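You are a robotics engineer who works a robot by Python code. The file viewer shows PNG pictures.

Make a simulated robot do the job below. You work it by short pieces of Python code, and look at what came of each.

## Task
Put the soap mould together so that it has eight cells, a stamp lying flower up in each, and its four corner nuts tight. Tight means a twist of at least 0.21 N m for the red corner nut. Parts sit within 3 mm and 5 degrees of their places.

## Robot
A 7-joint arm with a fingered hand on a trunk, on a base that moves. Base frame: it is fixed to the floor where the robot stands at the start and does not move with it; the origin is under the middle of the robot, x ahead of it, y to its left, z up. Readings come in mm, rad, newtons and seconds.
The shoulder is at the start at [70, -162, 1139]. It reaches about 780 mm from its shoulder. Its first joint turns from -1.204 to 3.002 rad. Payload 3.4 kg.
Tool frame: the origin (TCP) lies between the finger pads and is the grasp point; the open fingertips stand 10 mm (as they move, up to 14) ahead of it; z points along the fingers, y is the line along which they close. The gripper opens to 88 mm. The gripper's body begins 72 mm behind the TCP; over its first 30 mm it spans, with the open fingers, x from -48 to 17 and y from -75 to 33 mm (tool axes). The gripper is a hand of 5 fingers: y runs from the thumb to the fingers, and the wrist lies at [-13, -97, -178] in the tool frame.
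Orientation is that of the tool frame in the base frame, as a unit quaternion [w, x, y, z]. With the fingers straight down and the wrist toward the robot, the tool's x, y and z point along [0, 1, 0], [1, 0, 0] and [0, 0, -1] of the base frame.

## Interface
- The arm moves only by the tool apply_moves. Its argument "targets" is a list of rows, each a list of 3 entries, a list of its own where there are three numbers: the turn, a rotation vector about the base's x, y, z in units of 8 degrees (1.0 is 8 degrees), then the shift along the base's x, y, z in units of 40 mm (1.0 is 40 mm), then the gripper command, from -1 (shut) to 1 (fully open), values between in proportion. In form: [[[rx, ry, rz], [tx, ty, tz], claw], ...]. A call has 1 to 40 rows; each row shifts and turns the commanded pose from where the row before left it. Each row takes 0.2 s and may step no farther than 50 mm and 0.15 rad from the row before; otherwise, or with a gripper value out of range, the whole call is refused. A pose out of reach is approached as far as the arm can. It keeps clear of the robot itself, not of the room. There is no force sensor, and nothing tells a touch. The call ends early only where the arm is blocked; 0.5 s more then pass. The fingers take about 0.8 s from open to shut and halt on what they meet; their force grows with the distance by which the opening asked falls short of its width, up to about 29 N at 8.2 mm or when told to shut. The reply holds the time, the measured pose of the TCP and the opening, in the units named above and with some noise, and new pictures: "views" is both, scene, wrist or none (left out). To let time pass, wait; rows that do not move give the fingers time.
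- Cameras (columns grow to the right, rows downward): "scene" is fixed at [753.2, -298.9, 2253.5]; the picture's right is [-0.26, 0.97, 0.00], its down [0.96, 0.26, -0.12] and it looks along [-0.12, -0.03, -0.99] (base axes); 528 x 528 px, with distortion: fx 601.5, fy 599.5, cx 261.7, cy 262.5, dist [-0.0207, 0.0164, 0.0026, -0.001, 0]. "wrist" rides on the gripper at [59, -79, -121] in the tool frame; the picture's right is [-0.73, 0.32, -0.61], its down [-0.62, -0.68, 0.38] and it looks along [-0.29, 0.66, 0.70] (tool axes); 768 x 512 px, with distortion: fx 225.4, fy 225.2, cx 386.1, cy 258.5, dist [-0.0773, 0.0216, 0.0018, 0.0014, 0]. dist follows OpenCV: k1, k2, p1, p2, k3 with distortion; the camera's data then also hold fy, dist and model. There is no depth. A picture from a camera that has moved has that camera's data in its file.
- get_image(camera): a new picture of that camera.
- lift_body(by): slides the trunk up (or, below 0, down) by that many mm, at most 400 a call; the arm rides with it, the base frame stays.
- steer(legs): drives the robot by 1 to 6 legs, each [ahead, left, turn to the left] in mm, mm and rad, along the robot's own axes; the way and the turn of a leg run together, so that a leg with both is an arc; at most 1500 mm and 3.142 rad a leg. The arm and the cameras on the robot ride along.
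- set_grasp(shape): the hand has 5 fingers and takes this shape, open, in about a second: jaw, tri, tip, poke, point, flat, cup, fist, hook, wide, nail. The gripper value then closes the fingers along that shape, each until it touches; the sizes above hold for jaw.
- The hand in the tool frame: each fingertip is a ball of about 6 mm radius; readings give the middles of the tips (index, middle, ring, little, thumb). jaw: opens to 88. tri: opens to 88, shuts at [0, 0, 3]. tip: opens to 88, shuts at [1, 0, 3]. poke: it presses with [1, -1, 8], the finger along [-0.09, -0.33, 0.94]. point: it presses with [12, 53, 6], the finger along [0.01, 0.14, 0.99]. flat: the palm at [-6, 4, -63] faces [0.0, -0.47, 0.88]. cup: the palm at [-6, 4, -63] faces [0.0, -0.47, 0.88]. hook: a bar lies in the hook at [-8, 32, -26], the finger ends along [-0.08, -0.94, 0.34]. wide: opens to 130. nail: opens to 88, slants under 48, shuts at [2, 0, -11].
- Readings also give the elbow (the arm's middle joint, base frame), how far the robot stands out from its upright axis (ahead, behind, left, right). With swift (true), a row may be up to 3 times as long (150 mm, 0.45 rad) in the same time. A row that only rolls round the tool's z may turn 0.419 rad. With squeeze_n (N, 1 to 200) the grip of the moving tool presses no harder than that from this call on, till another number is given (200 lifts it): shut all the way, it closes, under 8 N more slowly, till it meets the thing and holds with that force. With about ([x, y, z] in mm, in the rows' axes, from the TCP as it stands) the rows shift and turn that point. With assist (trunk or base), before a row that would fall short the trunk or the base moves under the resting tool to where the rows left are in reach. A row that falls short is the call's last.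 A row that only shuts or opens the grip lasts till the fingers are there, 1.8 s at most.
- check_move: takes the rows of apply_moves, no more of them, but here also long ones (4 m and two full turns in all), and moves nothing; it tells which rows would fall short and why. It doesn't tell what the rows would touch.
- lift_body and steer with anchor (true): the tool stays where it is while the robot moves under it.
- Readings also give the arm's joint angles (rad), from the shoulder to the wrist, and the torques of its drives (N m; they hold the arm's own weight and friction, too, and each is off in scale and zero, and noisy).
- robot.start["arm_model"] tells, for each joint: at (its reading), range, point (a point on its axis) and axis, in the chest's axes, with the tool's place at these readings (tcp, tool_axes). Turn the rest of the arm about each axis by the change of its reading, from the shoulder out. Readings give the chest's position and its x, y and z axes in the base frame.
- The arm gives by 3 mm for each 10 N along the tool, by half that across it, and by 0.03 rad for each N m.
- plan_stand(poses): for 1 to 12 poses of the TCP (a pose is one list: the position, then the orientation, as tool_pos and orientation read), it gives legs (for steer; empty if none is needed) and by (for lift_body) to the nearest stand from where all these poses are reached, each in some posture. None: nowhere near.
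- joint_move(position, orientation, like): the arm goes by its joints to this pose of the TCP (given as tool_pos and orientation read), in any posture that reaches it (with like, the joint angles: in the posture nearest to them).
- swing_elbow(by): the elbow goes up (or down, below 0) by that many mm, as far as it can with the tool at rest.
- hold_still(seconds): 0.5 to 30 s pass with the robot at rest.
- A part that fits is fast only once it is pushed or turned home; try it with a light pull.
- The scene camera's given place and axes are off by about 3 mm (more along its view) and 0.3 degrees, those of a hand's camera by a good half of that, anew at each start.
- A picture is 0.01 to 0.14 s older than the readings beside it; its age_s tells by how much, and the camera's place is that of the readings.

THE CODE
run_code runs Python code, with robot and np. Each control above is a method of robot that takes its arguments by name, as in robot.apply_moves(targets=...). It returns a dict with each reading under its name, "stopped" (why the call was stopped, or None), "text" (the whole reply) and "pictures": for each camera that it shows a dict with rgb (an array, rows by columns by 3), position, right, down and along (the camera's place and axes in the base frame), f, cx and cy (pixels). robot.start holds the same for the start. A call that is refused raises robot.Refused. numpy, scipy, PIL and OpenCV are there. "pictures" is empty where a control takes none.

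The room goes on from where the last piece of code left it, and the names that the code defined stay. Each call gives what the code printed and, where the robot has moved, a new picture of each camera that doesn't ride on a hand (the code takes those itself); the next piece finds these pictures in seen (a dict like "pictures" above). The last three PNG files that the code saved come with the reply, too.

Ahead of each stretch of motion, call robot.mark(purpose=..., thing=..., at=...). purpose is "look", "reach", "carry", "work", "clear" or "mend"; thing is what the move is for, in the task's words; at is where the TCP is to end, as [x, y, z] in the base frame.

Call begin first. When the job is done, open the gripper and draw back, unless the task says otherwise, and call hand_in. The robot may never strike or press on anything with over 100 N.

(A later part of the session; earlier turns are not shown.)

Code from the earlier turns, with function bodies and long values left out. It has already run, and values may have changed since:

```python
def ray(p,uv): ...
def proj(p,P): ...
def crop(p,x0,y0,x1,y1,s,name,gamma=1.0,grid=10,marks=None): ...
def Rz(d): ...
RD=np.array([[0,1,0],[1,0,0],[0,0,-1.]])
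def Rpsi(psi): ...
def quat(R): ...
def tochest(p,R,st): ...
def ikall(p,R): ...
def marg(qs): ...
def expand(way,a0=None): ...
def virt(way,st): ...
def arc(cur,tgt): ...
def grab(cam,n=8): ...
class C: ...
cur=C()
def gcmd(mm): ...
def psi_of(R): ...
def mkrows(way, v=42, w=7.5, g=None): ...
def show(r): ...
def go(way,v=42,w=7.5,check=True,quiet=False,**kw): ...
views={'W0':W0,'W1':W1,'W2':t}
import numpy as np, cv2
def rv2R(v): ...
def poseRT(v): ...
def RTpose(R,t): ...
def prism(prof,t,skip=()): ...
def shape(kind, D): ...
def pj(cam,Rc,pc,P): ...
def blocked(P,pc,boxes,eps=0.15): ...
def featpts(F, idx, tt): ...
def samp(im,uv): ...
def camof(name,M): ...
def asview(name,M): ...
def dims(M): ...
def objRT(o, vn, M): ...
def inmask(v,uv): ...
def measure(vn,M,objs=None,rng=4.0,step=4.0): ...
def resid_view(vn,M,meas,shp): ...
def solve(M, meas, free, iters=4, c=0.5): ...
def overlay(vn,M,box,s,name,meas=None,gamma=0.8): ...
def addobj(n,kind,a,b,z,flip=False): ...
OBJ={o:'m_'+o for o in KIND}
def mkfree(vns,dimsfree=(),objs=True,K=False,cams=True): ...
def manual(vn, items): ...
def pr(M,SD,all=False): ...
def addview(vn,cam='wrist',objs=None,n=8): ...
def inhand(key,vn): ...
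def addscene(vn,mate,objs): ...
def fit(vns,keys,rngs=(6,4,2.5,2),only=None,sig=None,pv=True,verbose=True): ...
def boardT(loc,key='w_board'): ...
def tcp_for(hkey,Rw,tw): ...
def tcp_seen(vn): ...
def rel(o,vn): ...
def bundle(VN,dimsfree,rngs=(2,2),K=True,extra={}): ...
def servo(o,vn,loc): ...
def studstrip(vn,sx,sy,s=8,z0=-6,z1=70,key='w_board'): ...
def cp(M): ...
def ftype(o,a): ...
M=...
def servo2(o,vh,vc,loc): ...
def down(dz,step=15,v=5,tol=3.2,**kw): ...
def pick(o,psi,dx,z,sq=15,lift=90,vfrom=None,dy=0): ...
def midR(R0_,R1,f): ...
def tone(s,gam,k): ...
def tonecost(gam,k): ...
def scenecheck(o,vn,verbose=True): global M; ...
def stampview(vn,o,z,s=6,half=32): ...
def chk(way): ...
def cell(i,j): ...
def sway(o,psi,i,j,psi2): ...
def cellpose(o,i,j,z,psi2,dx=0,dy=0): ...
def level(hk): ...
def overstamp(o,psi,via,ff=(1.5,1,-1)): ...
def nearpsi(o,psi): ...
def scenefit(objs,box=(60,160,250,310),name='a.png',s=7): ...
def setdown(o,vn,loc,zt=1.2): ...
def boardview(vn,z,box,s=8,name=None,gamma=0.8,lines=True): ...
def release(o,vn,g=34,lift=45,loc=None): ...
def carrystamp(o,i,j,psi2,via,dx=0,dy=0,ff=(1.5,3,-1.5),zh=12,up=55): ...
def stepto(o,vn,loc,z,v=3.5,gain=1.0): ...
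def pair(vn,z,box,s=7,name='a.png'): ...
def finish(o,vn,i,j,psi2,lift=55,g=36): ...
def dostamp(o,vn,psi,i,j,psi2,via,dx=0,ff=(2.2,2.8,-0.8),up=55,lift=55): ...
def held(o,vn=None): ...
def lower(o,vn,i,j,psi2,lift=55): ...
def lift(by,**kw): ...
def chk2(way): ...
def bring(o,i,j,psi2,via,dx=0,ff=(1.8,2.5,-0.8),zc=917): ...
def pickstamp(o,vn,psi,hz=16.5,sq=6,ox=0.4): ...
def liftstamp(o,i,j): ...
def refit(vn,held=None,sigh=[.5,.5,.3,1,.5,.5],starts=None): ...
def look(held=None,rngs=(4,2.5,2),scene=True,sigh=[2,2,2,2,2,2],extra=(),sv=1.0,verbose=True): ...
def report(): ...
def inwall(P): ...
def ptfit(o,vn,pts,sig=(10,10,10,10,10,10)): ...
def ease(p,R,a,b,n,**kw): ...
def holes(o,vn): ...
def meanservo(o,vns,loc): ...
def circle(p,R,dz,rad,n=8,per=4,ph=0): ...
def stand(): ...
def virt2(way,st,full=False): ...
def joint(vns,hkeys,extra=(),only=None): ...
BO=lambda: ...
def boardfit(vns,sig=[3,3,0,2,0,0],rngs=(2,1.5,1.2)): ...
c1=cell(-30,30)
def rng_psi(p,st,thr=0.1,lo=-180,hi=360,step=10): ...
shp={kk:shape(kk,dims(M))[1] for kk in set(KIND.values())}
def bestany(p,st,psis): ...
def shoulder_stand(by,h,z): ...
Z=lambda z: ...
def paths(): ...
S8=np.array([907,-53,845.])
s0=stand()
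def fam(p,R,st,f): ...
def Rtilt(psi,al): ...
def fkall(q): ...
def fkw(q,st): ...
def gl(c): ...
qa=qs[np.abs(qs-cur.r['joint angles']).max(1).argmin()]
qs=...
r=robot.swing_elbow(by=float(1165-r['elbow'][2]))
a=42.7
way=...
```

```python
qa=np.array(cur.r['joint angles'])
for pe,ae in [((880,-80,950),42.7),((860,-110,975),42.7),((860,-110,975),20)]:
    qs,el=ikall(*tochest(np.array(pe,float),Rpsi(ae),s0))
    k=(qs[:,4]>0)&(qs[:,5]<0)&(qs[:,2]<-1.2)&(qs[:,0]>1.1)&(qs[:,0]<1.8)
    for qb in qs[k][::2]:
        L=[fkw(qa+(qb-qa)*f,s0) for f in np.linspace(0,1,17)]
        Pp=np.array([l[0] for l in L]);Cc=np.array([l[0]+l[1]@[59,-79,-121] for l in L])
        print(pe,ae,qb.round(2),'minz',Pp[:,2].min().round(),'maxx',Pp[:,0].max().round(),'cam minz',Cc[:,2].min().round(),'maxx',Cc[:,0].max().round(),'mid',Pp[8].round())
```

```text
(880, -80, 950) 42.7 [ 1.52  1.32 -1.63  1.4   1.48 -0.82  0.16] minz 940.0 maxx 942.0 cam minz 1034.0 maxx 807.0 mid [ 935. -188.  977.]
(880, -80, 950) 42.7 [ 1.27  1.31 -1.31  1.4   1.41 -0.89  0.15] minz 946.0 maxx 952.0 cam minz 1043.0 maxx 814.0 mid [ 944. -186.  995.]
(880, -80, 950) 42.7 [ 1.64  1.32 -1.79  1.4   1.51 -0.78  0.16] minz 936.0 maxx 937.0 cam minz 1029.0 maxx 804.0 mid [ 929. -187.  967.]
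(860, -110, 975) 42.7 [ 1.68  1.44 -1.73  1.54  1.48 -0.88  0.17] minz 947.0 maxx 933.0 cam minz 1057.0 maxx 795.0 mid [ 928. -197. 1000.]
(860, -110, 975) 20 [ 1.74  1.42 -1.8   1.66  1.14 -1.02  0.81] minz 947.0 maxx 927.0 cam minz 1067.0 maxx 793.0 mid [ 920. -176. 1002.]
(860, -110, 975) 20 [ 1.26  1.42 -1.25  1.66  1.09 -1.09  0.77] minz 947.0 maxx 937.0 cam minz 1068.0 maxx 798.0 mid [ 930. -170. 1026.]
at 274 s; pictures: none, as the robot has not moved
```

```python
box=np.array([[x,y,z] for x in(-48,20) for y in(-57,55) for z in(8,-109)],float)
for pe,ae in [((820,-130,965),42.7),((800,-130,965),42.7),((780,-160,965),42.7),((820,-220,960),42.7)]:
    qs,el=ikall(*tochest(np.array(pe,float),Rpsi(ae),s0))
    k=(qs[:,4]>0)&(qs[:,5]<0)&(qs[:,2]<-1.2)&(qs[:,0]>1.1)&(qs[:,0]<2.0)
    for qb in qs[k][::2]:
        L=[fkw(qa+(qb-qa)*f,s0) for f in np.linspace(0,1,17)]
        Pp=np.array([l[0] for l in L]);Cc=np.array([l[0]+l[1]@[59,-79,-121] for l in L]);B=np.array([l[0]+box@l[1].T for l in L]).reshape(-1,3)
        print(pe,ae,qb.round(2),'minz',Pp[:,2].min().round(),'maxx',Pp[:,0].max().round(),'box minz',B[:,2].min().round(),'maxx',B[:,0].max().round(),'cam minz',Cc[:,2].min().round(),'mid',Pp[8].round())
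```

```text
(820, -130, 965) 42.7 [ 1.68  1.58 -1.75  1.75  1.39 -0.87  0.27] minz 947.0 maxx 906.0 box minz 939.0 maxx 973.0 cam minz 1065.0 mid [ 904. -193. 1009.]
(800, -130, 965) 42.7 [ 1.17  1.62 -1.26  1.85  1.36 -0.86  0.35] minz 947.0 maxx 895.0 box minz 939.0 maxx 962.0 cam minz 1068.0 mid [ 893. -170. 1020.]
(780, -160, 965) 42.7 [ 1.27  1.74 -1.39  1.94  1.38 -0.82  0.32] minz 947.0 maxx 881.0 box minz 939.0 maxx 949.0 cam minz 1068.0 mid [ 881. -184. 1024.]
(780, -160, 965) 42.7 [ 1.74  1.74 -1.79  1.94  1.35 -0.91  0.3 ] minz 947.0 maxx 887.0 box minz 939.0 maxx 953.0 cam minz 1068.0 mid [ 887. -203. 1027.]
(820, -220, 960) 42.7 [ 1.86  1.78 -1.88  1.69  1.54 -0.91 -0.05] minz 947.0 maxx 917.0 box minz 939.0 maxx 979.0 cam minz 1068.0 mid [ 916. -264. 1035.]
(820, -220, 960) 42.7 [ 1.32  1.77 -1.47  1.69  1.64 -0.78 -0.06] minz 947.0 maxx 911.0 box minz 939.0 maxx 976.0 cam minz 1068.0 mid [ 909. -238. 1026.]
(820, -220, 960) 42.7 [ 1.68  1.77 -1.75  1.69  1.57 -0.86 -0.05] minz 947.0 maxx 915.0 box minz 939.0 maxx 978.0 cam minz 1068.0 mid [ 914. -255. 1032.]
at 274 s; pictures: none, as the robot has not moved
```

```python
pe=np.array([785,-140,965.]);Re=Rpsi(42.7)
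r=robot.joint_move(position=[float(x) for x in pe],orientation=[float(x) for x in quat(Re)],like=[1.5,1.68,-1.6,1.92,1.35,-0.87,0.33])
cur.p=pe;cur.R=Re;cur.r=r;show(r);print(r['elbow'])
r=robot.set_grasp(shape='nail');cur.r=r;cur.g=1.0;print(r['fingertips'])
for a in(42.7,-2.3):
    way=[(S8+Z(60)+[-20,-20,0],a),(S8-Z(8),a),(S8+Z(12),a),((895,-250,857),-10),((870,-450,857),-50),((740,-590,860),-77),((720,-600,935),-77.8),(c1+Z(90),-77.8),(c1+Z(8),-77.8)]
    print(chk2(way))
```

```text
t 279.0 pos [784.6, -139.4, 964.9] d [-0.4  0.6 -0.1] psi 42.6 dR [-0.  -0.1 -0.1] gap 81.1 stopped None
   q [1.316, 1.688, -1.393, 1.925, 1.349, -0.876, 0.368] tq [3.17, 3.77, 5.03, -0.69, -0.1, 0.62, 0.08]
[560.9, -420.7, 1163.7]
[[0.0, 49.4, 1.3], [-7.4, -3.2, -40.5], [-21.0, -5.9, -46.7], [-30.9, -7.3, -51.8], [-1.4, -50.0, 1.3]]
every row is in reach
every row is in reach
at 280 s; pictures: scene
```

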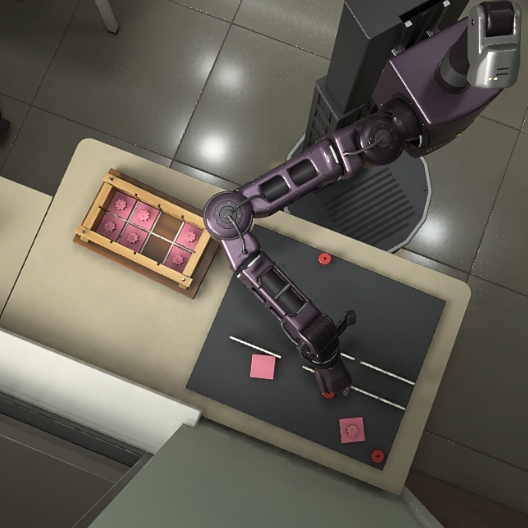

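```python
psi=nearpsi('S8',43);a=M['m_S8'];P_=np.array([a[0],a[1],0])+[-1,1,0]
r=go([(P_+[-25,-18,915],psi,gcmd(40),35),(P_+[0,0,866],psi,gcmd(36),22)],v=35)
print(r['fingertips'])
vn=look(None,rngs=(6,4,2.5,2),extra=[('S8',[1,1,0,2,0,0])],scene=False,sv=2)
ps,Rs=tcp_seen(vn);print('tcp-stamp',(ps-[*M['m_S8'][:2],0]).round(1),round(psi_of(Rs),1))
overlay(vn,M,(0,0,768,512),2,'a.png',1);crop(views[vn],310,230,470,380,7,'b.png',gamma=0.6)
```

```text
t 284.3 pos [905.3, -52.2, 865.0] d [-0.4 -0.2 -1. ] psi 42.6 dR [-0.2 -0.1 -0.1] gap 37.5 stopped None
   q [1.178, 1.136, -1.381, 1.134, 1.461, -0.707, 0.047] tq [9.88, 4.31, 4.65, -0.49, 0.18, 0.59, -0.01]
[[1.7, 23.6, -11.3], [-8.5, -2.5, -40.9], [-21.0, -5.9, -46.7], [-30.6, -6.9, -52.7], [-0.4, -23.8, -11.6]]
W112 {'W112': (279, 0.2)} {'W112': 0} [237]
   v_W112 [-0.61  0.55 -1.31  0.06  0.04  0.03] [0.04 0.26 0.15 0.12 0.05 0.03]
   m_S8 [906.28 -53.76   0.   110.79   0.     0.  ] [0.17 0.27 0.   0.39 0.   0.  ]
tcp-stamp [ -1.   1. 865.] 42.6
at 284 s; pictures: scene, a.png, b.png
```

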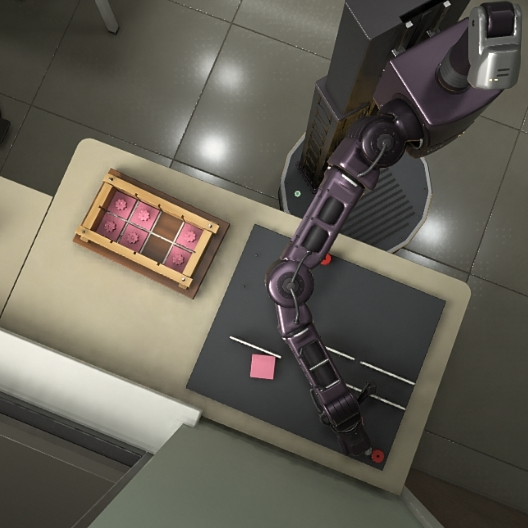

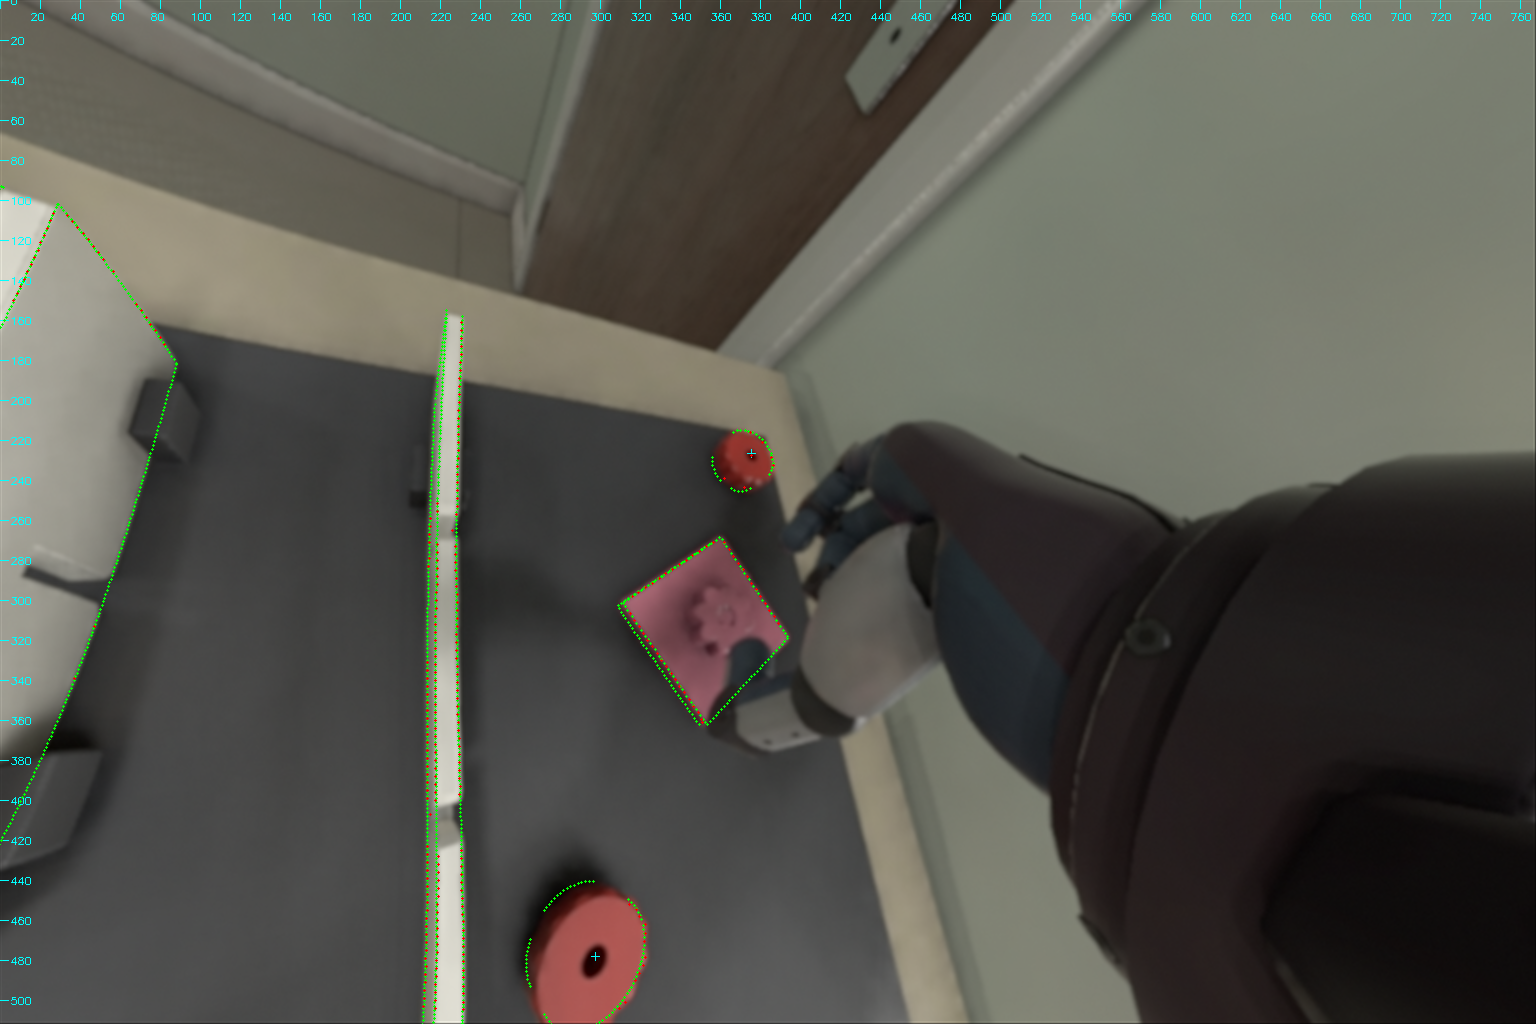

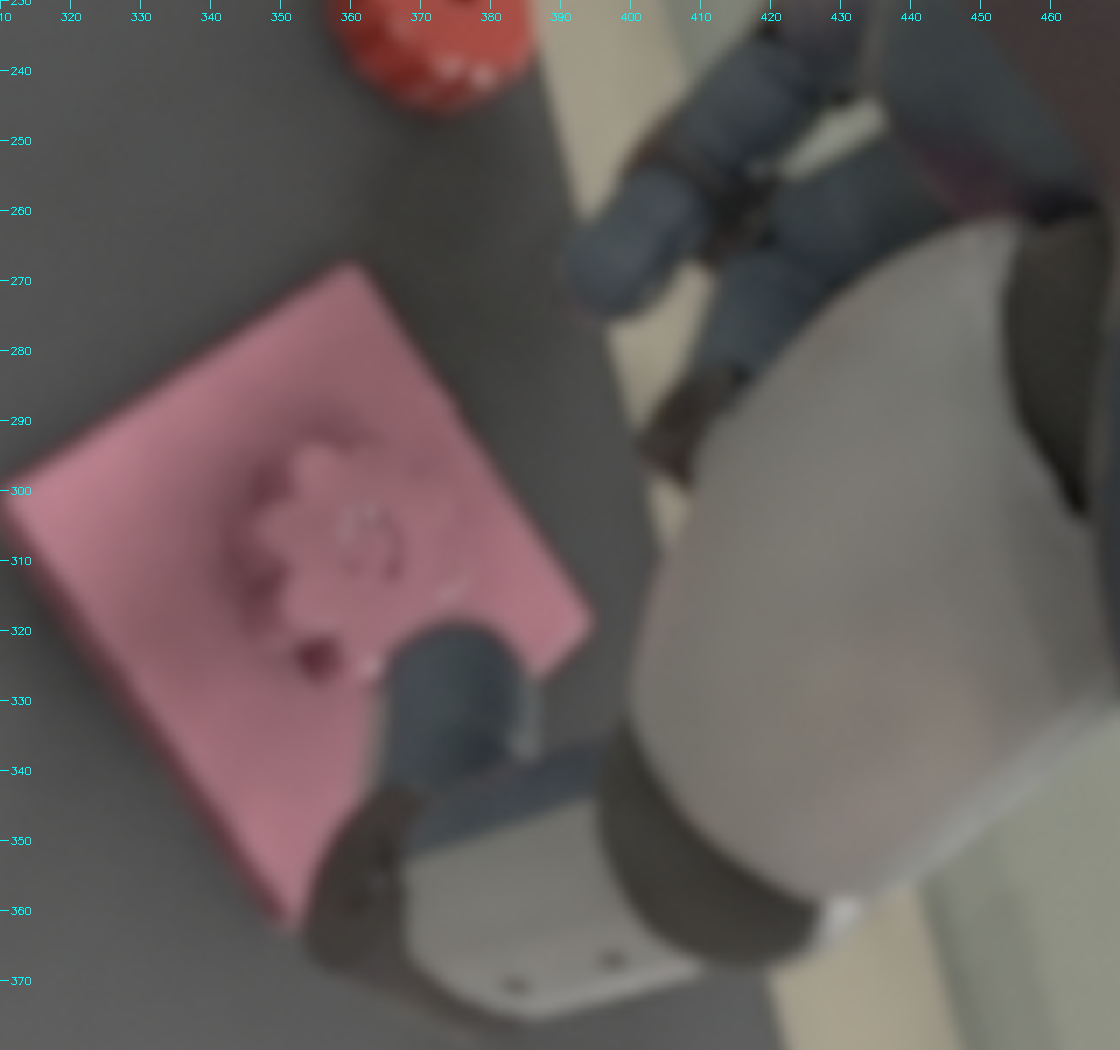

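```python
def toolray(vn,uv):
    V=asview(vn,M);ps,Rs=tcp_seen(vn);d=ray(V,np.array([uv],float))[0];return Rs.T@(np.array(V['position'])-ps),Rs.T@d
def onx(vn,uv,x=0):
    o,d=toolray(vn,uv);return (o+d*(x-o[0])/d[0]).round(1)
for nm,uv in [('thumb tip',(375,329)),('thumb IP',(365,357)),('thumb MCP',(412,350)),('idx tip',(399,267)),('idx DIP',(409,258)),('idx PIP',(424,240))]:
    print(nm,[onx(vn,uv,x) for x in(-6,0,6)])
V=asview(vn,M);ps,Rs=tcp_seen(vn)
print(proj(V,ps+np.array(cur.r['fingertips'])@Rs.T).round(1))
th=np.linspace(0,2*np.pi,24);mk=[]
def sph(c,r):
    c=ps+Rs@np.array(c,float);d=c-np.array(V['position']);d/=np.linalg.norm(d);e1=np.cross(d,[0,0,1.]);e1/=np.linalg.norm(e1);e2=np.cross(d,e1)
    return list(proj(V,c+r*(np.outer(np.cos(th),e1)+np.outer(np.sin(th),e2))))
mk=sph(cur.r['fingertips'][0],6)+sph(cur.r['fingertips'][4],6)+sph([0,-43,-15],7)
crop(views[vn],310,230,470,380,7,'b.png',gamma=0.6,marks=mk)
```

```text
thumb tip [array([ -6. , -18.7,   0. ]), array([  0. , -24.3, -11.3]), array([  6. , -30. , -22.5])]
thumb IP [array([ -6. , -37.6,  -1.5]), array([  0. , -41.5, -12.6]), array([  6. , -45.4, -23.8])]
thumb MCP [array([ -6. , -37.2, -41.1]), array([  0. , -41.1, -48.6]), array([  6. , -45. , -56.1])]
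idx tip [array([-6. , 38. ,  1.5]), array([ 0. , 27.1, -9.9]), array([  6. ,  16.2, -21.3])]
idx DIP [array([-6. , 43. , -8.5]), array([  0. ,  31.7, -19. ]), array([  6. ,  20.3, -29.5])]
idx PIP [array([ -6. ,  57.1, -20.7]), array([  0. ,  44.5, -30.1]), array([  6. ,  31.8, -39.4])]
[[397.2 268.3]
 [430.3 294.1]
 [451.9 309. ]
 [471.6 317.7]
 [376.2 328.5]]
at 284 s; pictures: b.png
```

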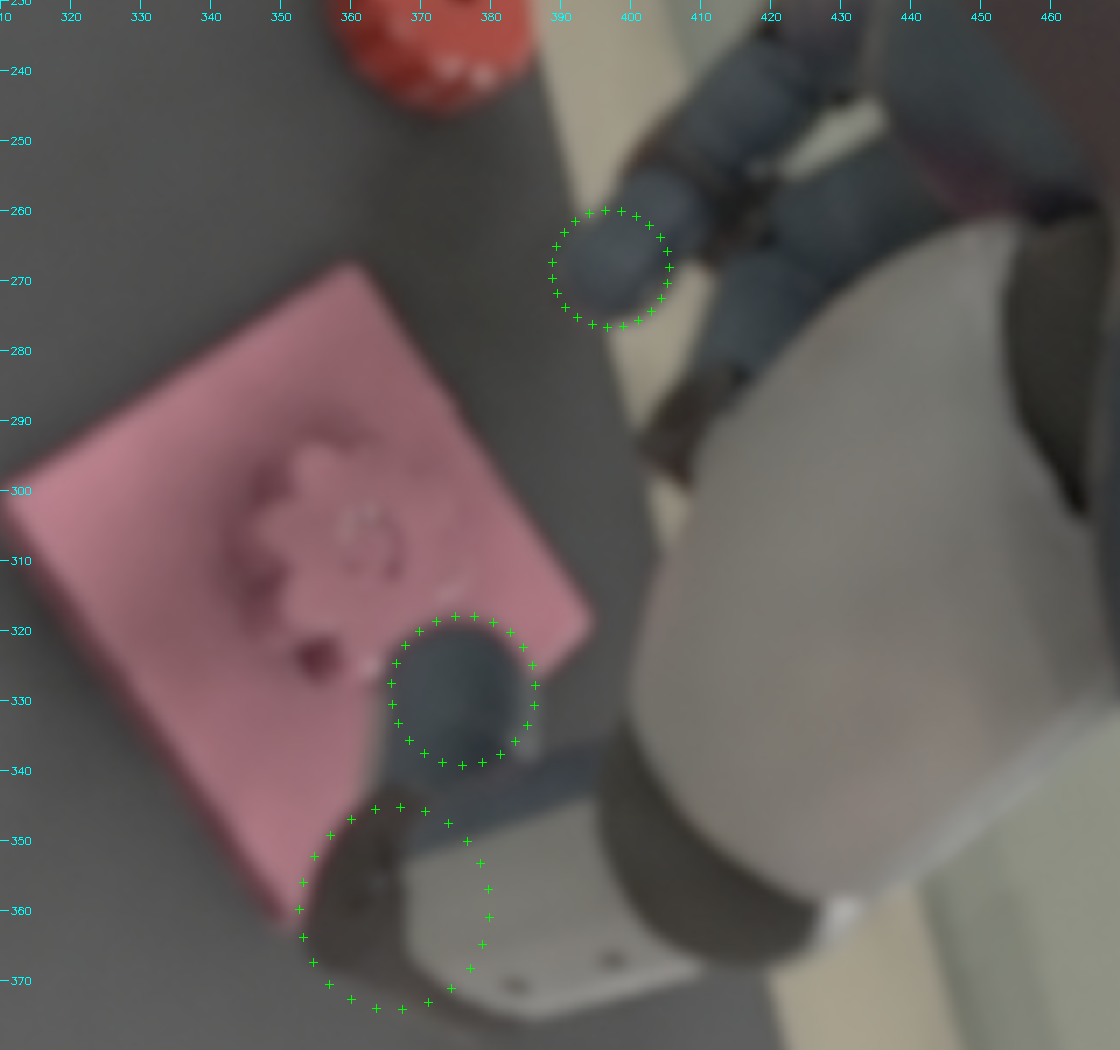

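```python
a=M['m_S8'];psi=nearpsi('S8',43)-4;R=Rpsi(psi)
p=np.array([a[0],a[1],M['D_zm'][0]+0.8])-R[:,0]*0.6
ps,Rs=tcp_seen(vn);pc,Rc=views[vn]['cmd'];off=pc-ps;Rk=R@Rs.T@Rc;print(off)
go([(p+off+[0,0,12],Rk,None,14),(p+off+[0,0,0.6],Rk,None,6)])
v2=look(None,extra=[('S8',[.5,.5,0,.5,0,0])],scene=False);ps,Rs=tcp_seen(v2);e=p-ps;print('miss',e.round(2),'in tool',(R.T@e).round(2),cur.r['fingertips'])
overlay(v2,M,(300,220,470,380),6,'b.png',1)
```

```text
[0.49552959 0.71540903 1.00872382]
t 286.3 pos [906.5, -53.5, 830.9] d [-0.7  0.   0.2] psi 39.6 dR [-0.   0.2  0.1] gap 36.5 stopped None
   q [1.147, 1.098, -1.452, 1.08, 1.445, -0.611, 0.12] tq [9.61, 5.27, 3.62, -0.69, 0.07, 0.4, 0.0]
W113 {'W113': (248, 0.18)} {'W113': 0} [211, 211]
   v_W113 [-0.66 -0.13 -0.16  0.02  0.01 -0.03] [0.06 0.26 0.24 0.13 0.05 0.03]
   m_S8 [906.26 -53.12   0.   110.78   0.     0.  ] [0.21 0.27 0.   0.37 0.   0.  ]
miss [ 0.13 -0.8  -1.75] in tool [-0.7  -0.4   1.75] [[1.1, 23.7, -10.4], [-6.5, -2.6, -38.9], [-20.5, -6.1, -46.2], [-31.2, -7.6, -51.2], [1.4, -24.3, -12.7]]
at 286 s; pictures: scene, b.png
```

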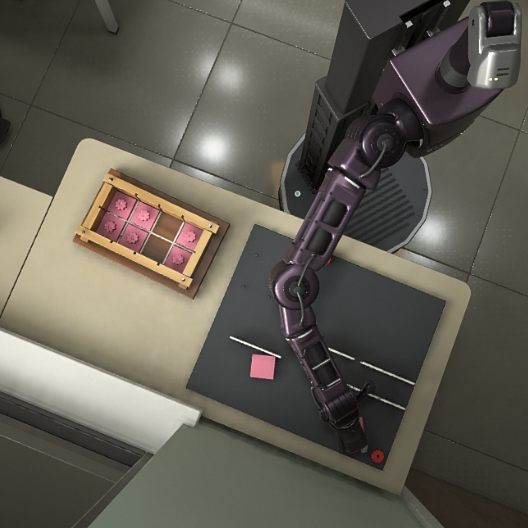

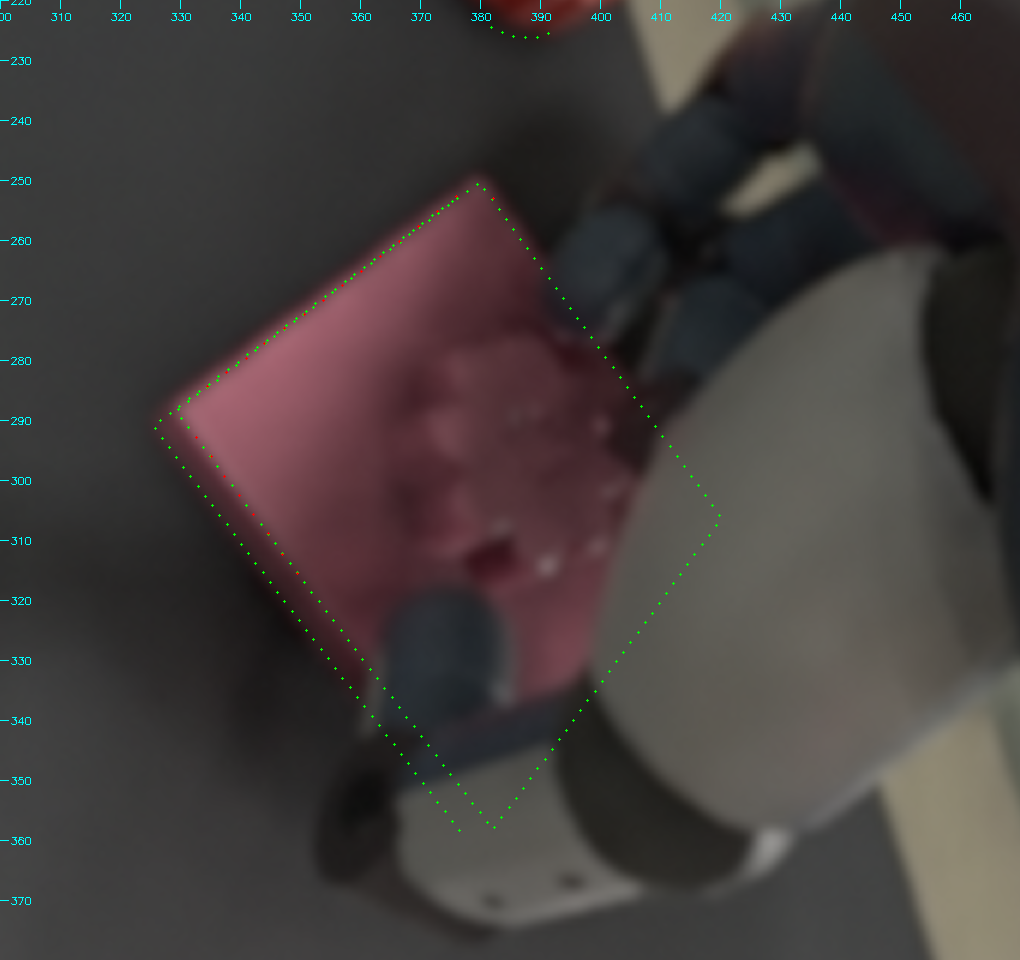

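```python
d=np.array([e[0],e[1],-1.7])-R[:,0]*0.5
go([(cur.p+d,cur.R)]);print(cur.r['fingertips'])
go([(cur.p,cur.R,-1)],squeeze_n=5);f=np.array(cur.r['fingertips']);print(f[0],f[4])
Rw,tw=poseRT(M['m_S8']+np.array([0,0,M['D_zm'][0],0,0,0]));Rh=Rs@RD
M['h_S8']=RTpose(Rh.T@Rw,Rh.T@(tw-ps-d));M['h_S8'][3]=(M['h_S8'][3]+45)%90-45;OBJ['S8']='h_S8';print(M['h_S8'].round(1))
robot.mark(purpose='carry',thing='stamp',at=[round(c1[0]),round(c1[1]),842])
r=go([(cur.p+Z(14),cur.R,None,7)]);f=np.array(r['fingertips']);print(f[0],f[4])
vn=look('S8',rngs=(3,2.5,2),sigh=[1.5,1.5,1.5,3,2.5,2.5],scene=False)
overlay(vn,M,(300,220,470,380),6,'b.png',1)
```

```text
t 286.8 pos [906.4, -53.4, 831.0] d [-1.2  1.3  2. ] psi 39.6 dR [-0.   0.2  0.1] gap 36.6 stopped None
   q [1.143, 1.1, -1.449, 1.079, 1.45, -0.607, 0.113] tq [7.68, 5.85, 3.23, -1.08, 0.06, 0.28, -0.06]
[[1.4, 23.7, -10.7], [-6.5, -2.6, -38.9], [-20.5, -6.1, -46.2], [-31.2, -7.6, -51.2], [1.4, -24.3, -12.7]]
t 288.0 pos [906.1, -55.7, 828.4] d [-1.5 -1.  -0.6] psi 39.6 dR [-0.   0.2  0.1] gap 23.0 stopped None
   q [1.143, 1.1, -1.45, 1.077, 1.452, -0.607, 0.112] tq [8.52, 4.39, 3.09, -0.89, 0.07, 0.14, -0.02]
[  1.8  12.9 -11.3] [  0.6 -24.1 -11.2]
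[  0.4   1.6  -0.8 -18.7  -0.1  -0.1]
t 289.1 pos [907.0, -54.5, 843.7] d [-0.6  0.2  0.7] psi 39.6 dR [-0.1  0.2  0.1] gap 20.0 stopped None
   q [1.166, 1.117, -1.442, 1.108, 1.436, -0.641, 0.129] tq [9.56, 5.41, 4.08, -0.65, 0.03, 0.59, 0.01]
[  2.1  14.3 -10. ] [  1.3 -20.1 -11. ]
W114 {'W114': (243, 0.23)} {'W114': 25} [48, 198]
   h_S8_114 [ -0.42   1.42  -1.22 -16.68   0.07  -0.5 ] [0.84 0.46 1.36 0.54 2.18 2.34]
   v_W114 [-1.3   0.84  0.41  0.02  0.03 -0.04] [0.06 0.27 0.27 0.13 0.06 0.03]
   rel [-619.85  209.71    1.87  123.28   -0.04   -0.32]
at 289 s; pictures: scene, b.png
```

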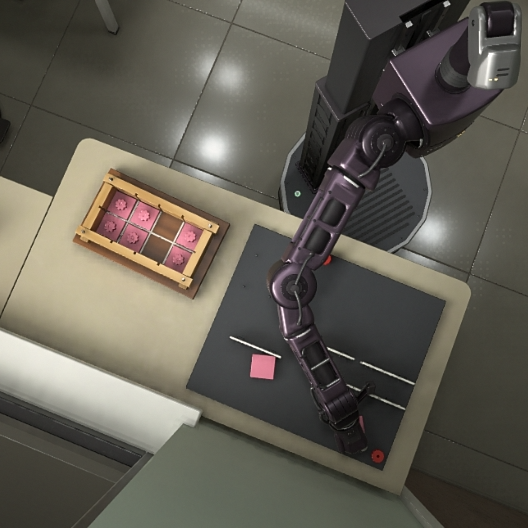

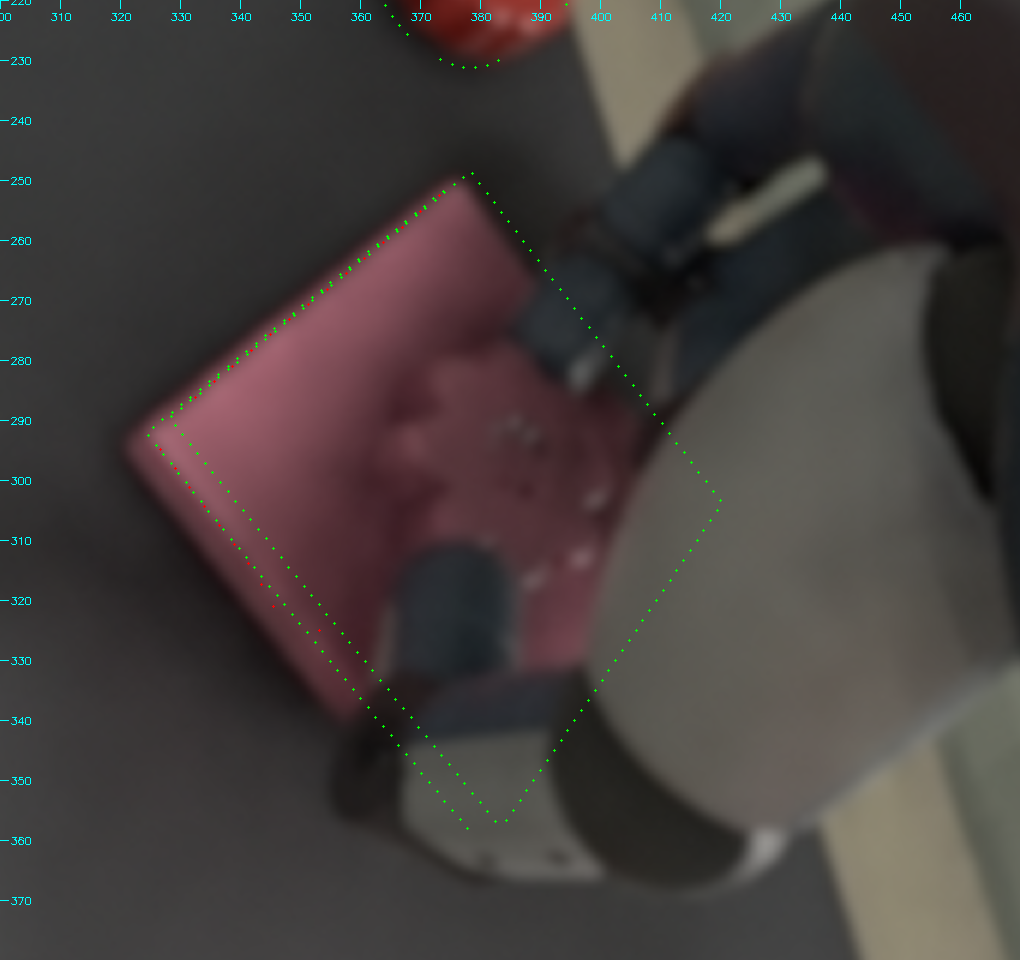

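```python
k=OBJ['S8'];M[k][:]=[-2.7,2,-1.5,-18,0,0]
me=fit([vn],[k],rngs=(2.5,2,1.5),sig={k:[1,1,.7,2,1.5,1.5]})
overlay(vn,M,(300,220,470,380),6,'b.png',1)
way=[((900,-130,846),25),((893,-290,846),-15),((872,-450,843),-50),((790,-560,842),-75),((745,-595,845),-80),((735,-600,925),-82),(c1+Z(80),-82),(c1+Z(2),-82)]
print(chk2(way))
```

```text
{'W114': (245, 0.23)}
   h_S8_114 [ -2.86   2.09  -1.66 -16.71  -0.17  -0.28] [0.45 0.26 0.62 0.46 1.18 0.79]
   v_W114 [-1.3   0.8   0.39  0.02  0.02 -0.05] [0.05 0.25 0.25 0.11 0.05 0.03]
    W114 {'S8': 32}
every row is in reach
at 289 s; pictures: scene, b.png
```

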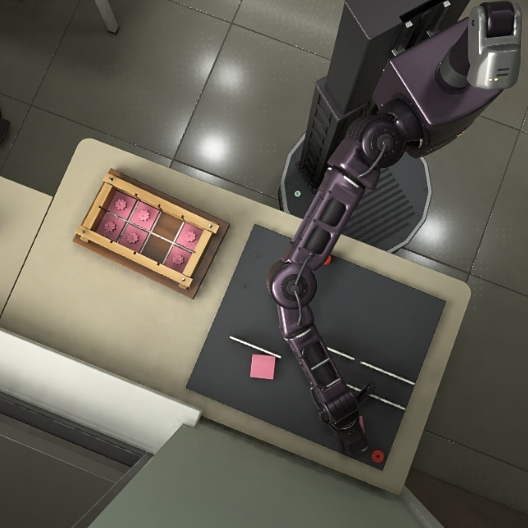

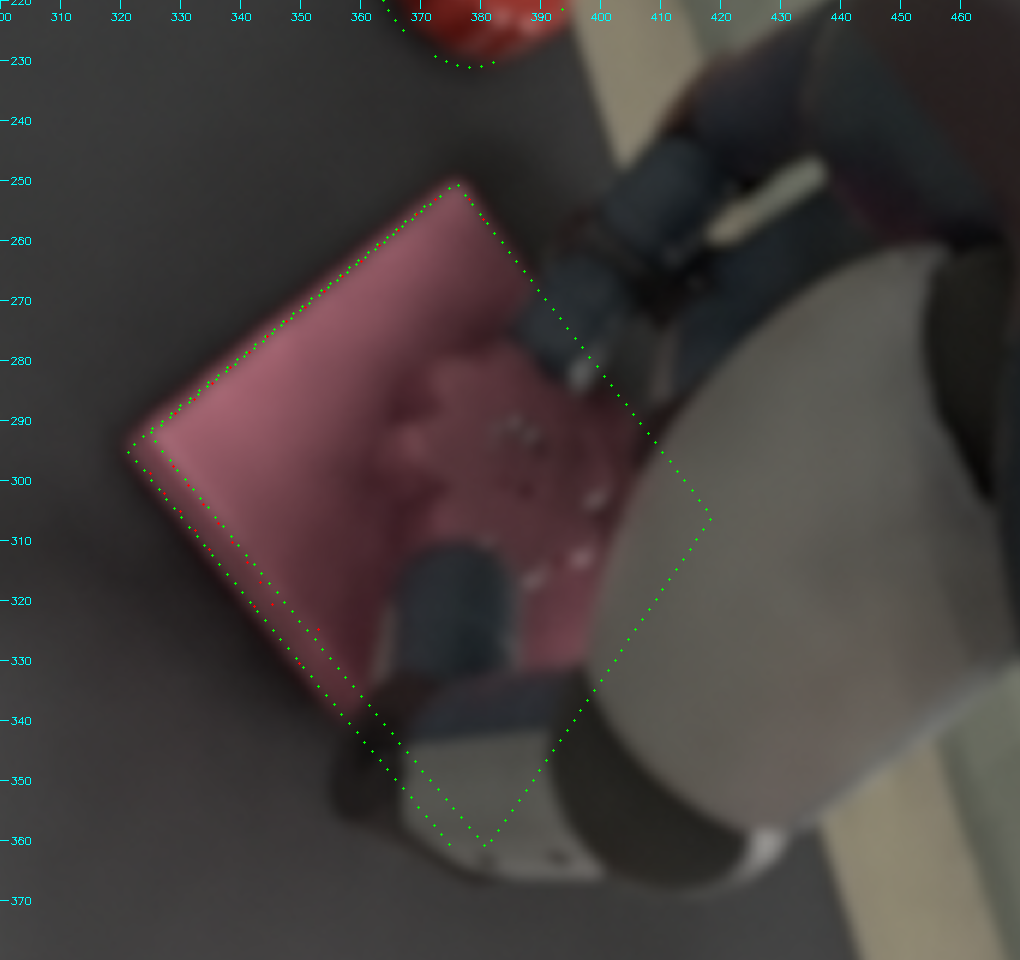

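```python
r=go([((903,-130,848),25),((895,-290,848),-15),((872,-450,845),-50),((795,-560,843),-75),((748,-595,850),-82)],v=28,w=6)
f=np.array(r['fingertips']);print(f[0],f[4])
if held('S8'):
    vn=look('S8',rngs=(4,2.5,2),sigh=[1,1,.7,2,1.5,1.5],scene=False,sv=2)
    overlay(vn,M,(0,0,768,512),2,'a.png',1)
```

```text
t 294.9 pos [747.6, -595.1, 850.4] d [-0.4 -0.1  0.4] psi -81.6 dR [-0.1 -0.   0.4] gap 20.6 stopped None
   q [0.853, 1.873, -1.81, 1.241, 1.321, -0.836, 1.916] tq [-1.21, 10.42, 2.32, -3.55, -0.3, -0.1, 0.01]
[  2.1  14.3 -10. ] [  1.  -19.3 -10.9]
W115 {'W115': (246, 0.35)} {'W115': 37} [171]
   h_S8_115 [ -2.3    2.08  -1.58 -15.23  -0.9    1.01] [0.45 0.25 0.61 0.48 1.05 0.59]
   v_W115 [-0.69 -0.26 -0.08 -0.09  0.25 -0.02] [0.26 0.33 0.24 0.12 0.05 0.09]
   rel [-60.55 153.59   7.84   3.55  -1.     0.89]
at 295 s; pictures: scene, a.png
```

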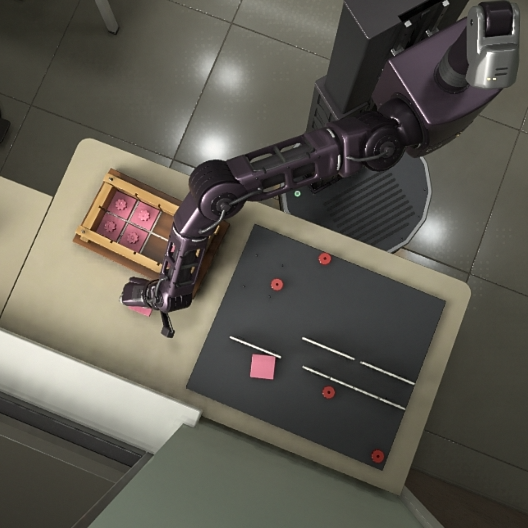

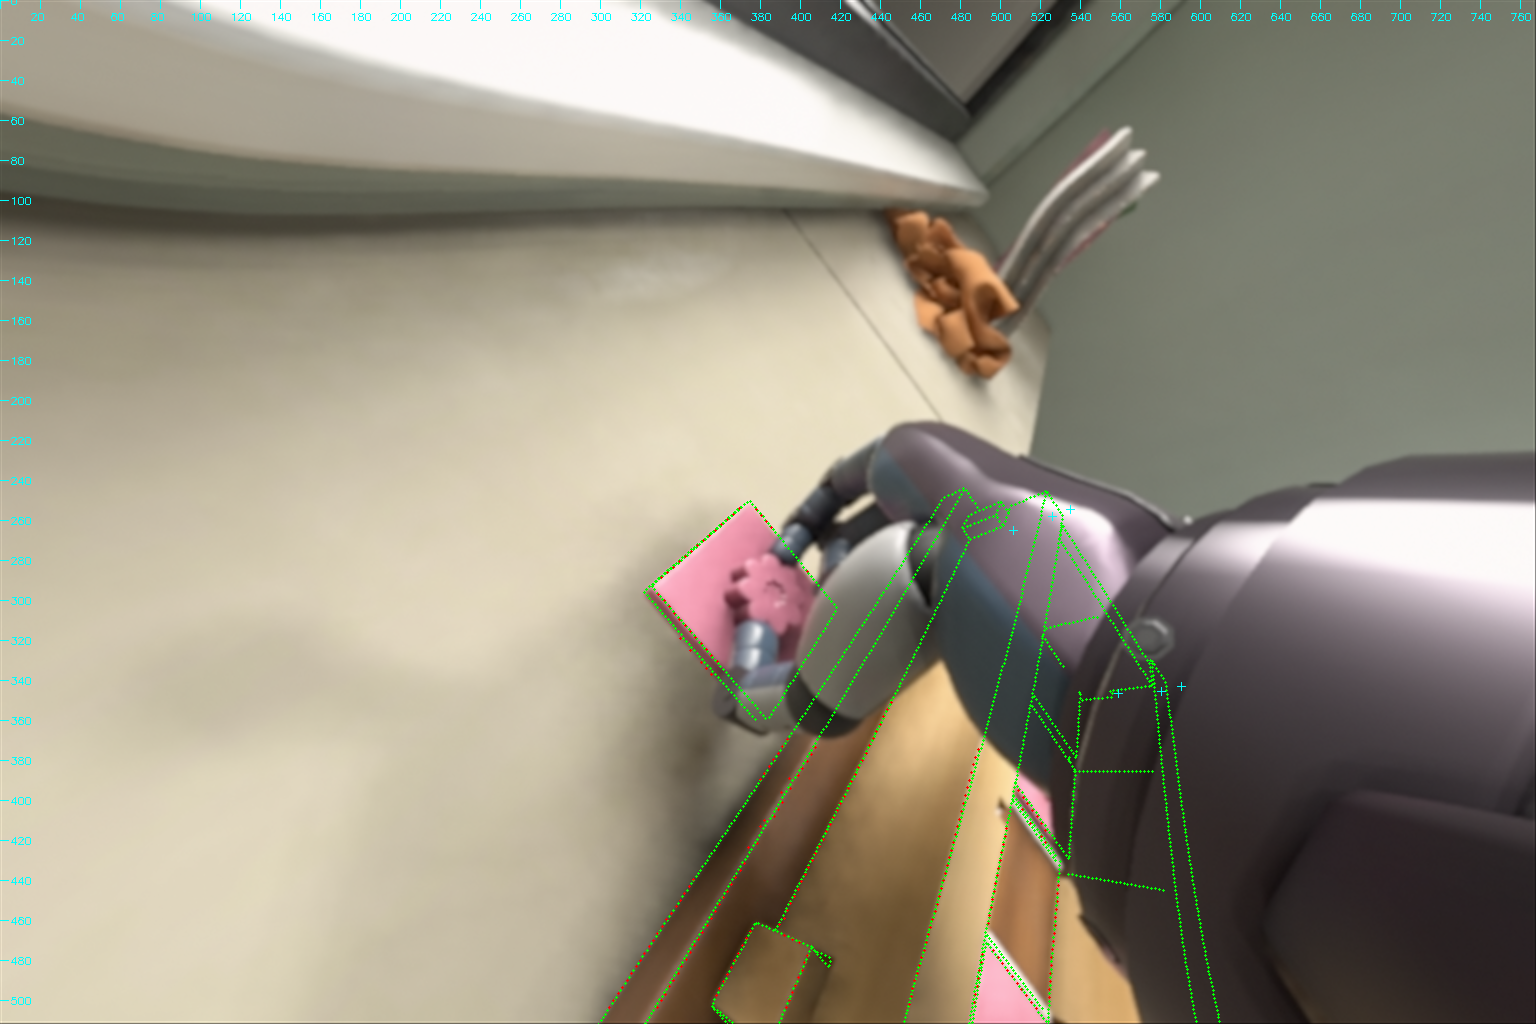

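```python
psi2=-85
loc=cellpose('S8',-30,30,50,psi2,dy=-5);p,R=servo('S8',vn,loc);print(loc,p,psi_of(R))
r=go([([735,-596,885],cur.R,None,18),([700,-598,908],R,None,20),([p[0]+8,p[1],906],R,None,22),(p,R,None,10)],w=6)
if r is not None and held('S8'):
    vn=look('S8',rngs=(4,2.5,2),sigh=[.7,.7,.4,1.5,.7,.7],sv=2,scene=False)
    overlay(vn,M,(0,0,768,512),2,'a.png',1)
```

```text
[np.float64(-30.01097668350118), np.float64(25.01097668350118), 50, 0, 0, 0] [ 615.83599765 -601.5484894   892.18225293] -85.56063572169721
t 297.7 pos [616.0, -601.3, 894.1] d [0.2 0.2 1.9] psi -85.7 dR [ 0.1 -0.1 -0.1] gap 20.6 stopped None
   q [0.878, 2.285, -1.901, 1.794, 1.044, -0.866, 2.211] tq [-4.97, 9.29, 2.52, -2.62, -0.16, -0.17, -0.02]
W116 {'W116': (583, 0.41)} {'W116': 34} [422]
   h_S8_116 [ -2.32   2.44  -1.54 -14.16  -1.12   0.92] [0.3  0.23 0.36 0.64 0.66 0.47]
   v_W116 [ 0.24  0.45  0.22 -0.23  0.52  0.02] [0.09 0.05 0.12 0.04 0.05 0.03]
   rel [-31.52  27.49  51.79   0.82  -0.59  -0.14]
at 298 s; pictures: scene, a.png
```

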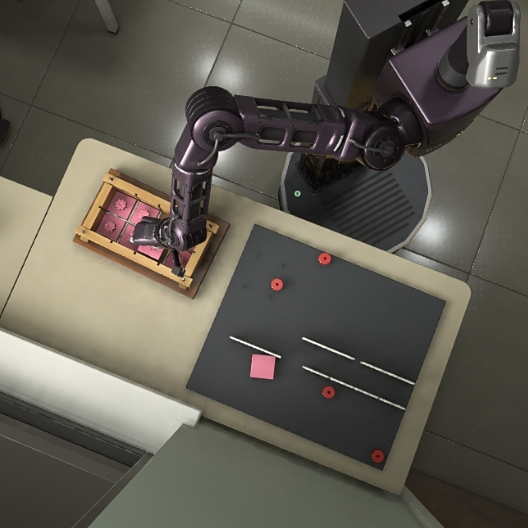

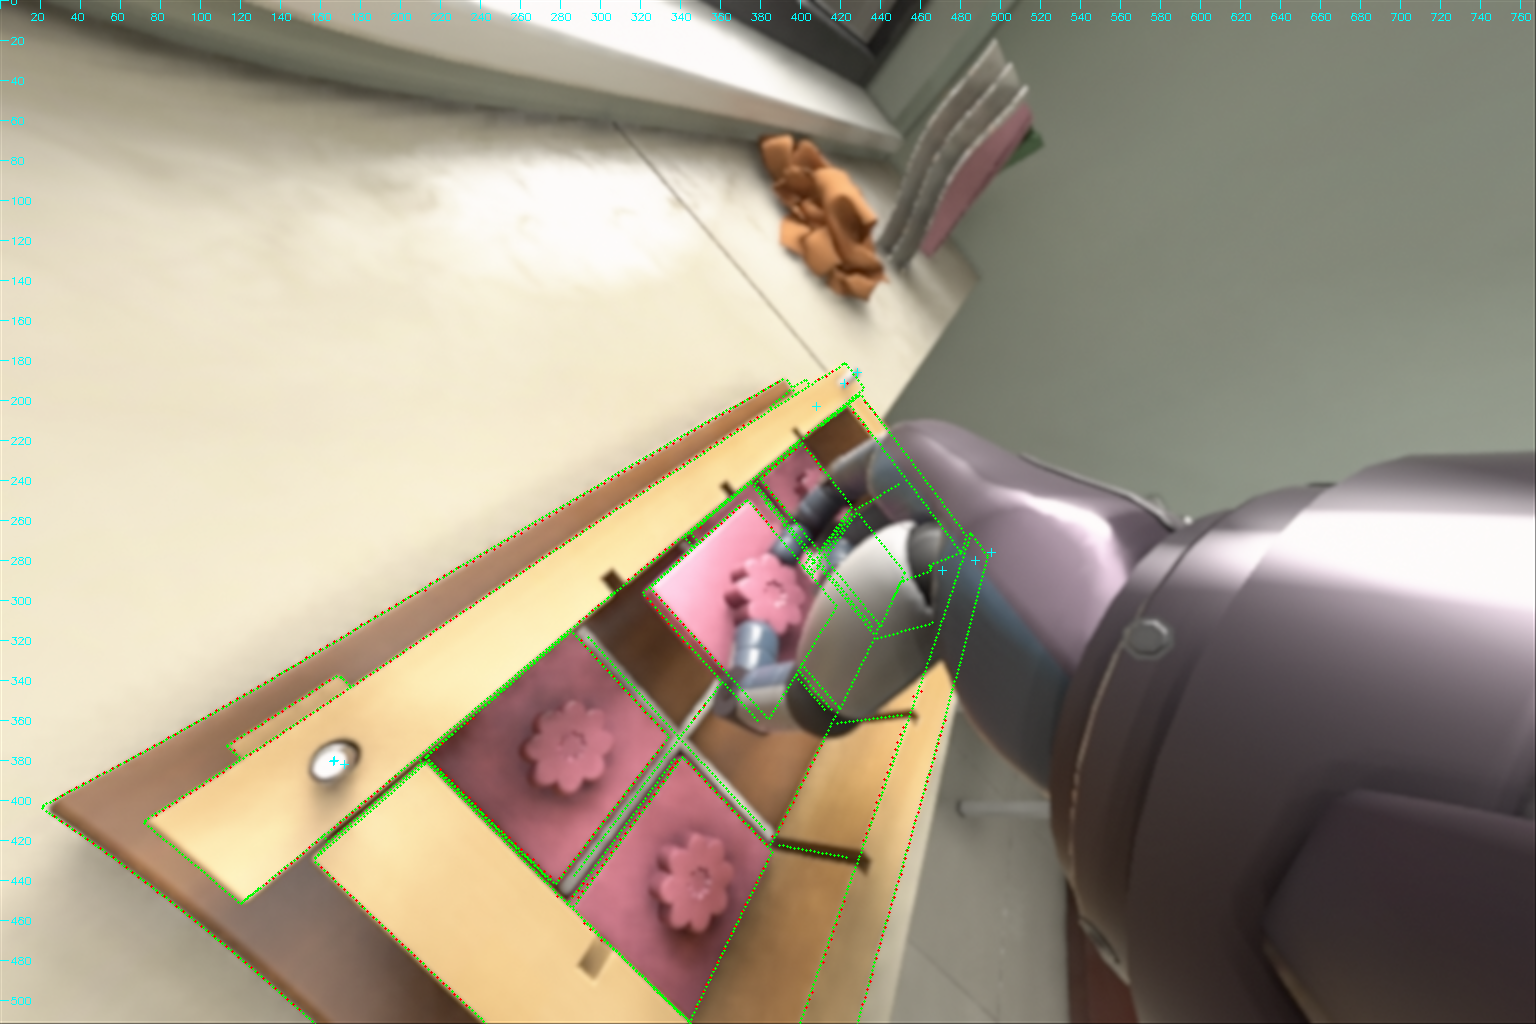

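```python
def joint(vns,hkeys=(),sw=[.4,.4,.4,.2,.3,.3]):
    ks=[OBJ[o] for o in OBJ if OBJ[o].startswith('b_')]
    sig={k:([.3,.3,.2,.3,0,0] if k.startswith('b_S') else sw) for k in ks}
    for k in hkeys: sig[k]=[.5,.5,.4,1,.5,.5]
    me=fit(vns,ks+list(hkeys),rngs=(2.5,2,1.5),sig=sig,only=[o for o in OBJ if OBJ[o][0] in 'bh' or o=='board'],verbose=False)
    for k in ks+list(hkeys): print('  ',k,M[k].round(2))
    for v in vns: print(v,M['v_'+v].round(2),np.median(np.abs(resid_view(v,M,me[v],shp))).round(2))
    return me
me=joint(['W94','W98','W105','W107','W115','W116'],['h_S8_116'])
print(rel('S8','W116').round(2))
loc=cellpose('S8',-30,30,13,psi2,dy=-2.0);p,R=servo('S8','W116',loc)
r=go([(p+Z(12),R,None,13),(p,R,None,7)])
if held('S8'):
    vn=look('S8',rngs=(3,2.5,2),sigh=[.5,.5,.3,1,.5,.5],scene=False)
    overlay(vn,M,(200,180,520,460),4,'a.png',1)
```

```text
b_A [-128.66    0.06    1.02   89.97    0.05   -0.05]
   b_B [128.16   0.19   0.89 -89.59  -0.19   0.03]
   b_L1 [ -1.03 -68.65   1.2  179.97   0.19   0.12]
   b_L2 [ 0.16 68.22  0.96  0.09 -0.32  0.04]
   b_S1 [90.3  29.08  0.79 90.43  0.    0.  ]
   b_S2 [-91.17 -30.24   0.89  90.4    0.     0.  ]
   b_S3 [ 29.84 -28.88   0.83  90.12   0.     0.  ]
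   b_S4 [-90.21  30.62   0.67  90.58   0.     0.  ]
   b_S5 [ 91.12 -28.85   0.95  90.91   0.     0.  ]
   b_S6 [29.59 30.54  0.71 89.84  0.    0.  ]
   h_S8_116 [ -2.32   2.49  -1.47 -14.11  -1.21   0.9 ]
W94 [-0.31 -0.82 -0.8  -0.11  0.06  0.1 ] 0.09
W98 [-0.13  1.56  0.06 -0.08 -0.07 -0.23] 0.14
W105 [-0.23  0.12 -0.24 -0.07  0.05 -0.02] 0.14
W107 [-0.1   1.3   0.18  0.08  0.14 -0.02] 0.1
W115 [-0.61 -0.41  0.61 -0.07  0.13 -0.04] 0.21
W116 [-0.25  0.26  0.52 -0.17  0.23  0.07] 0.19
[-31.27  27.2   52.     0.92  -0.41  -0.05]
t 299.1 pos [616.2, -602.4, 853.3] d [-0.2  0.5  0.1] psi -86.6 dR [-0.  -0.2 -0.1] gap 20.6 stopped None
   q [0.949, 2.192, -2.028, 1.737, 0.96, -0.838, 2.328] tq [-4.6, 7.88, 2.23, -2.68, -0.2, -0.18, -0.01]
W117 {'W117': (658, 0.32)} {'W117': 41} [493, 497]
   h_S8_117 [ -2.57   2.19  -1.53 -14.23  -1.09   1.15] [0.23 0.16 0.28 0.44 0.47 0.43]
   v_W117 [-1.05  0.57 -0.18 -0.13  0.15  0.11] [0.06 0.03 0.08 0.04 0.03 0.03]
   rel [-29.56  26.86  13.06  -0.25   0.34   0.21]
at 299 s; pictures: scene, a.png
```

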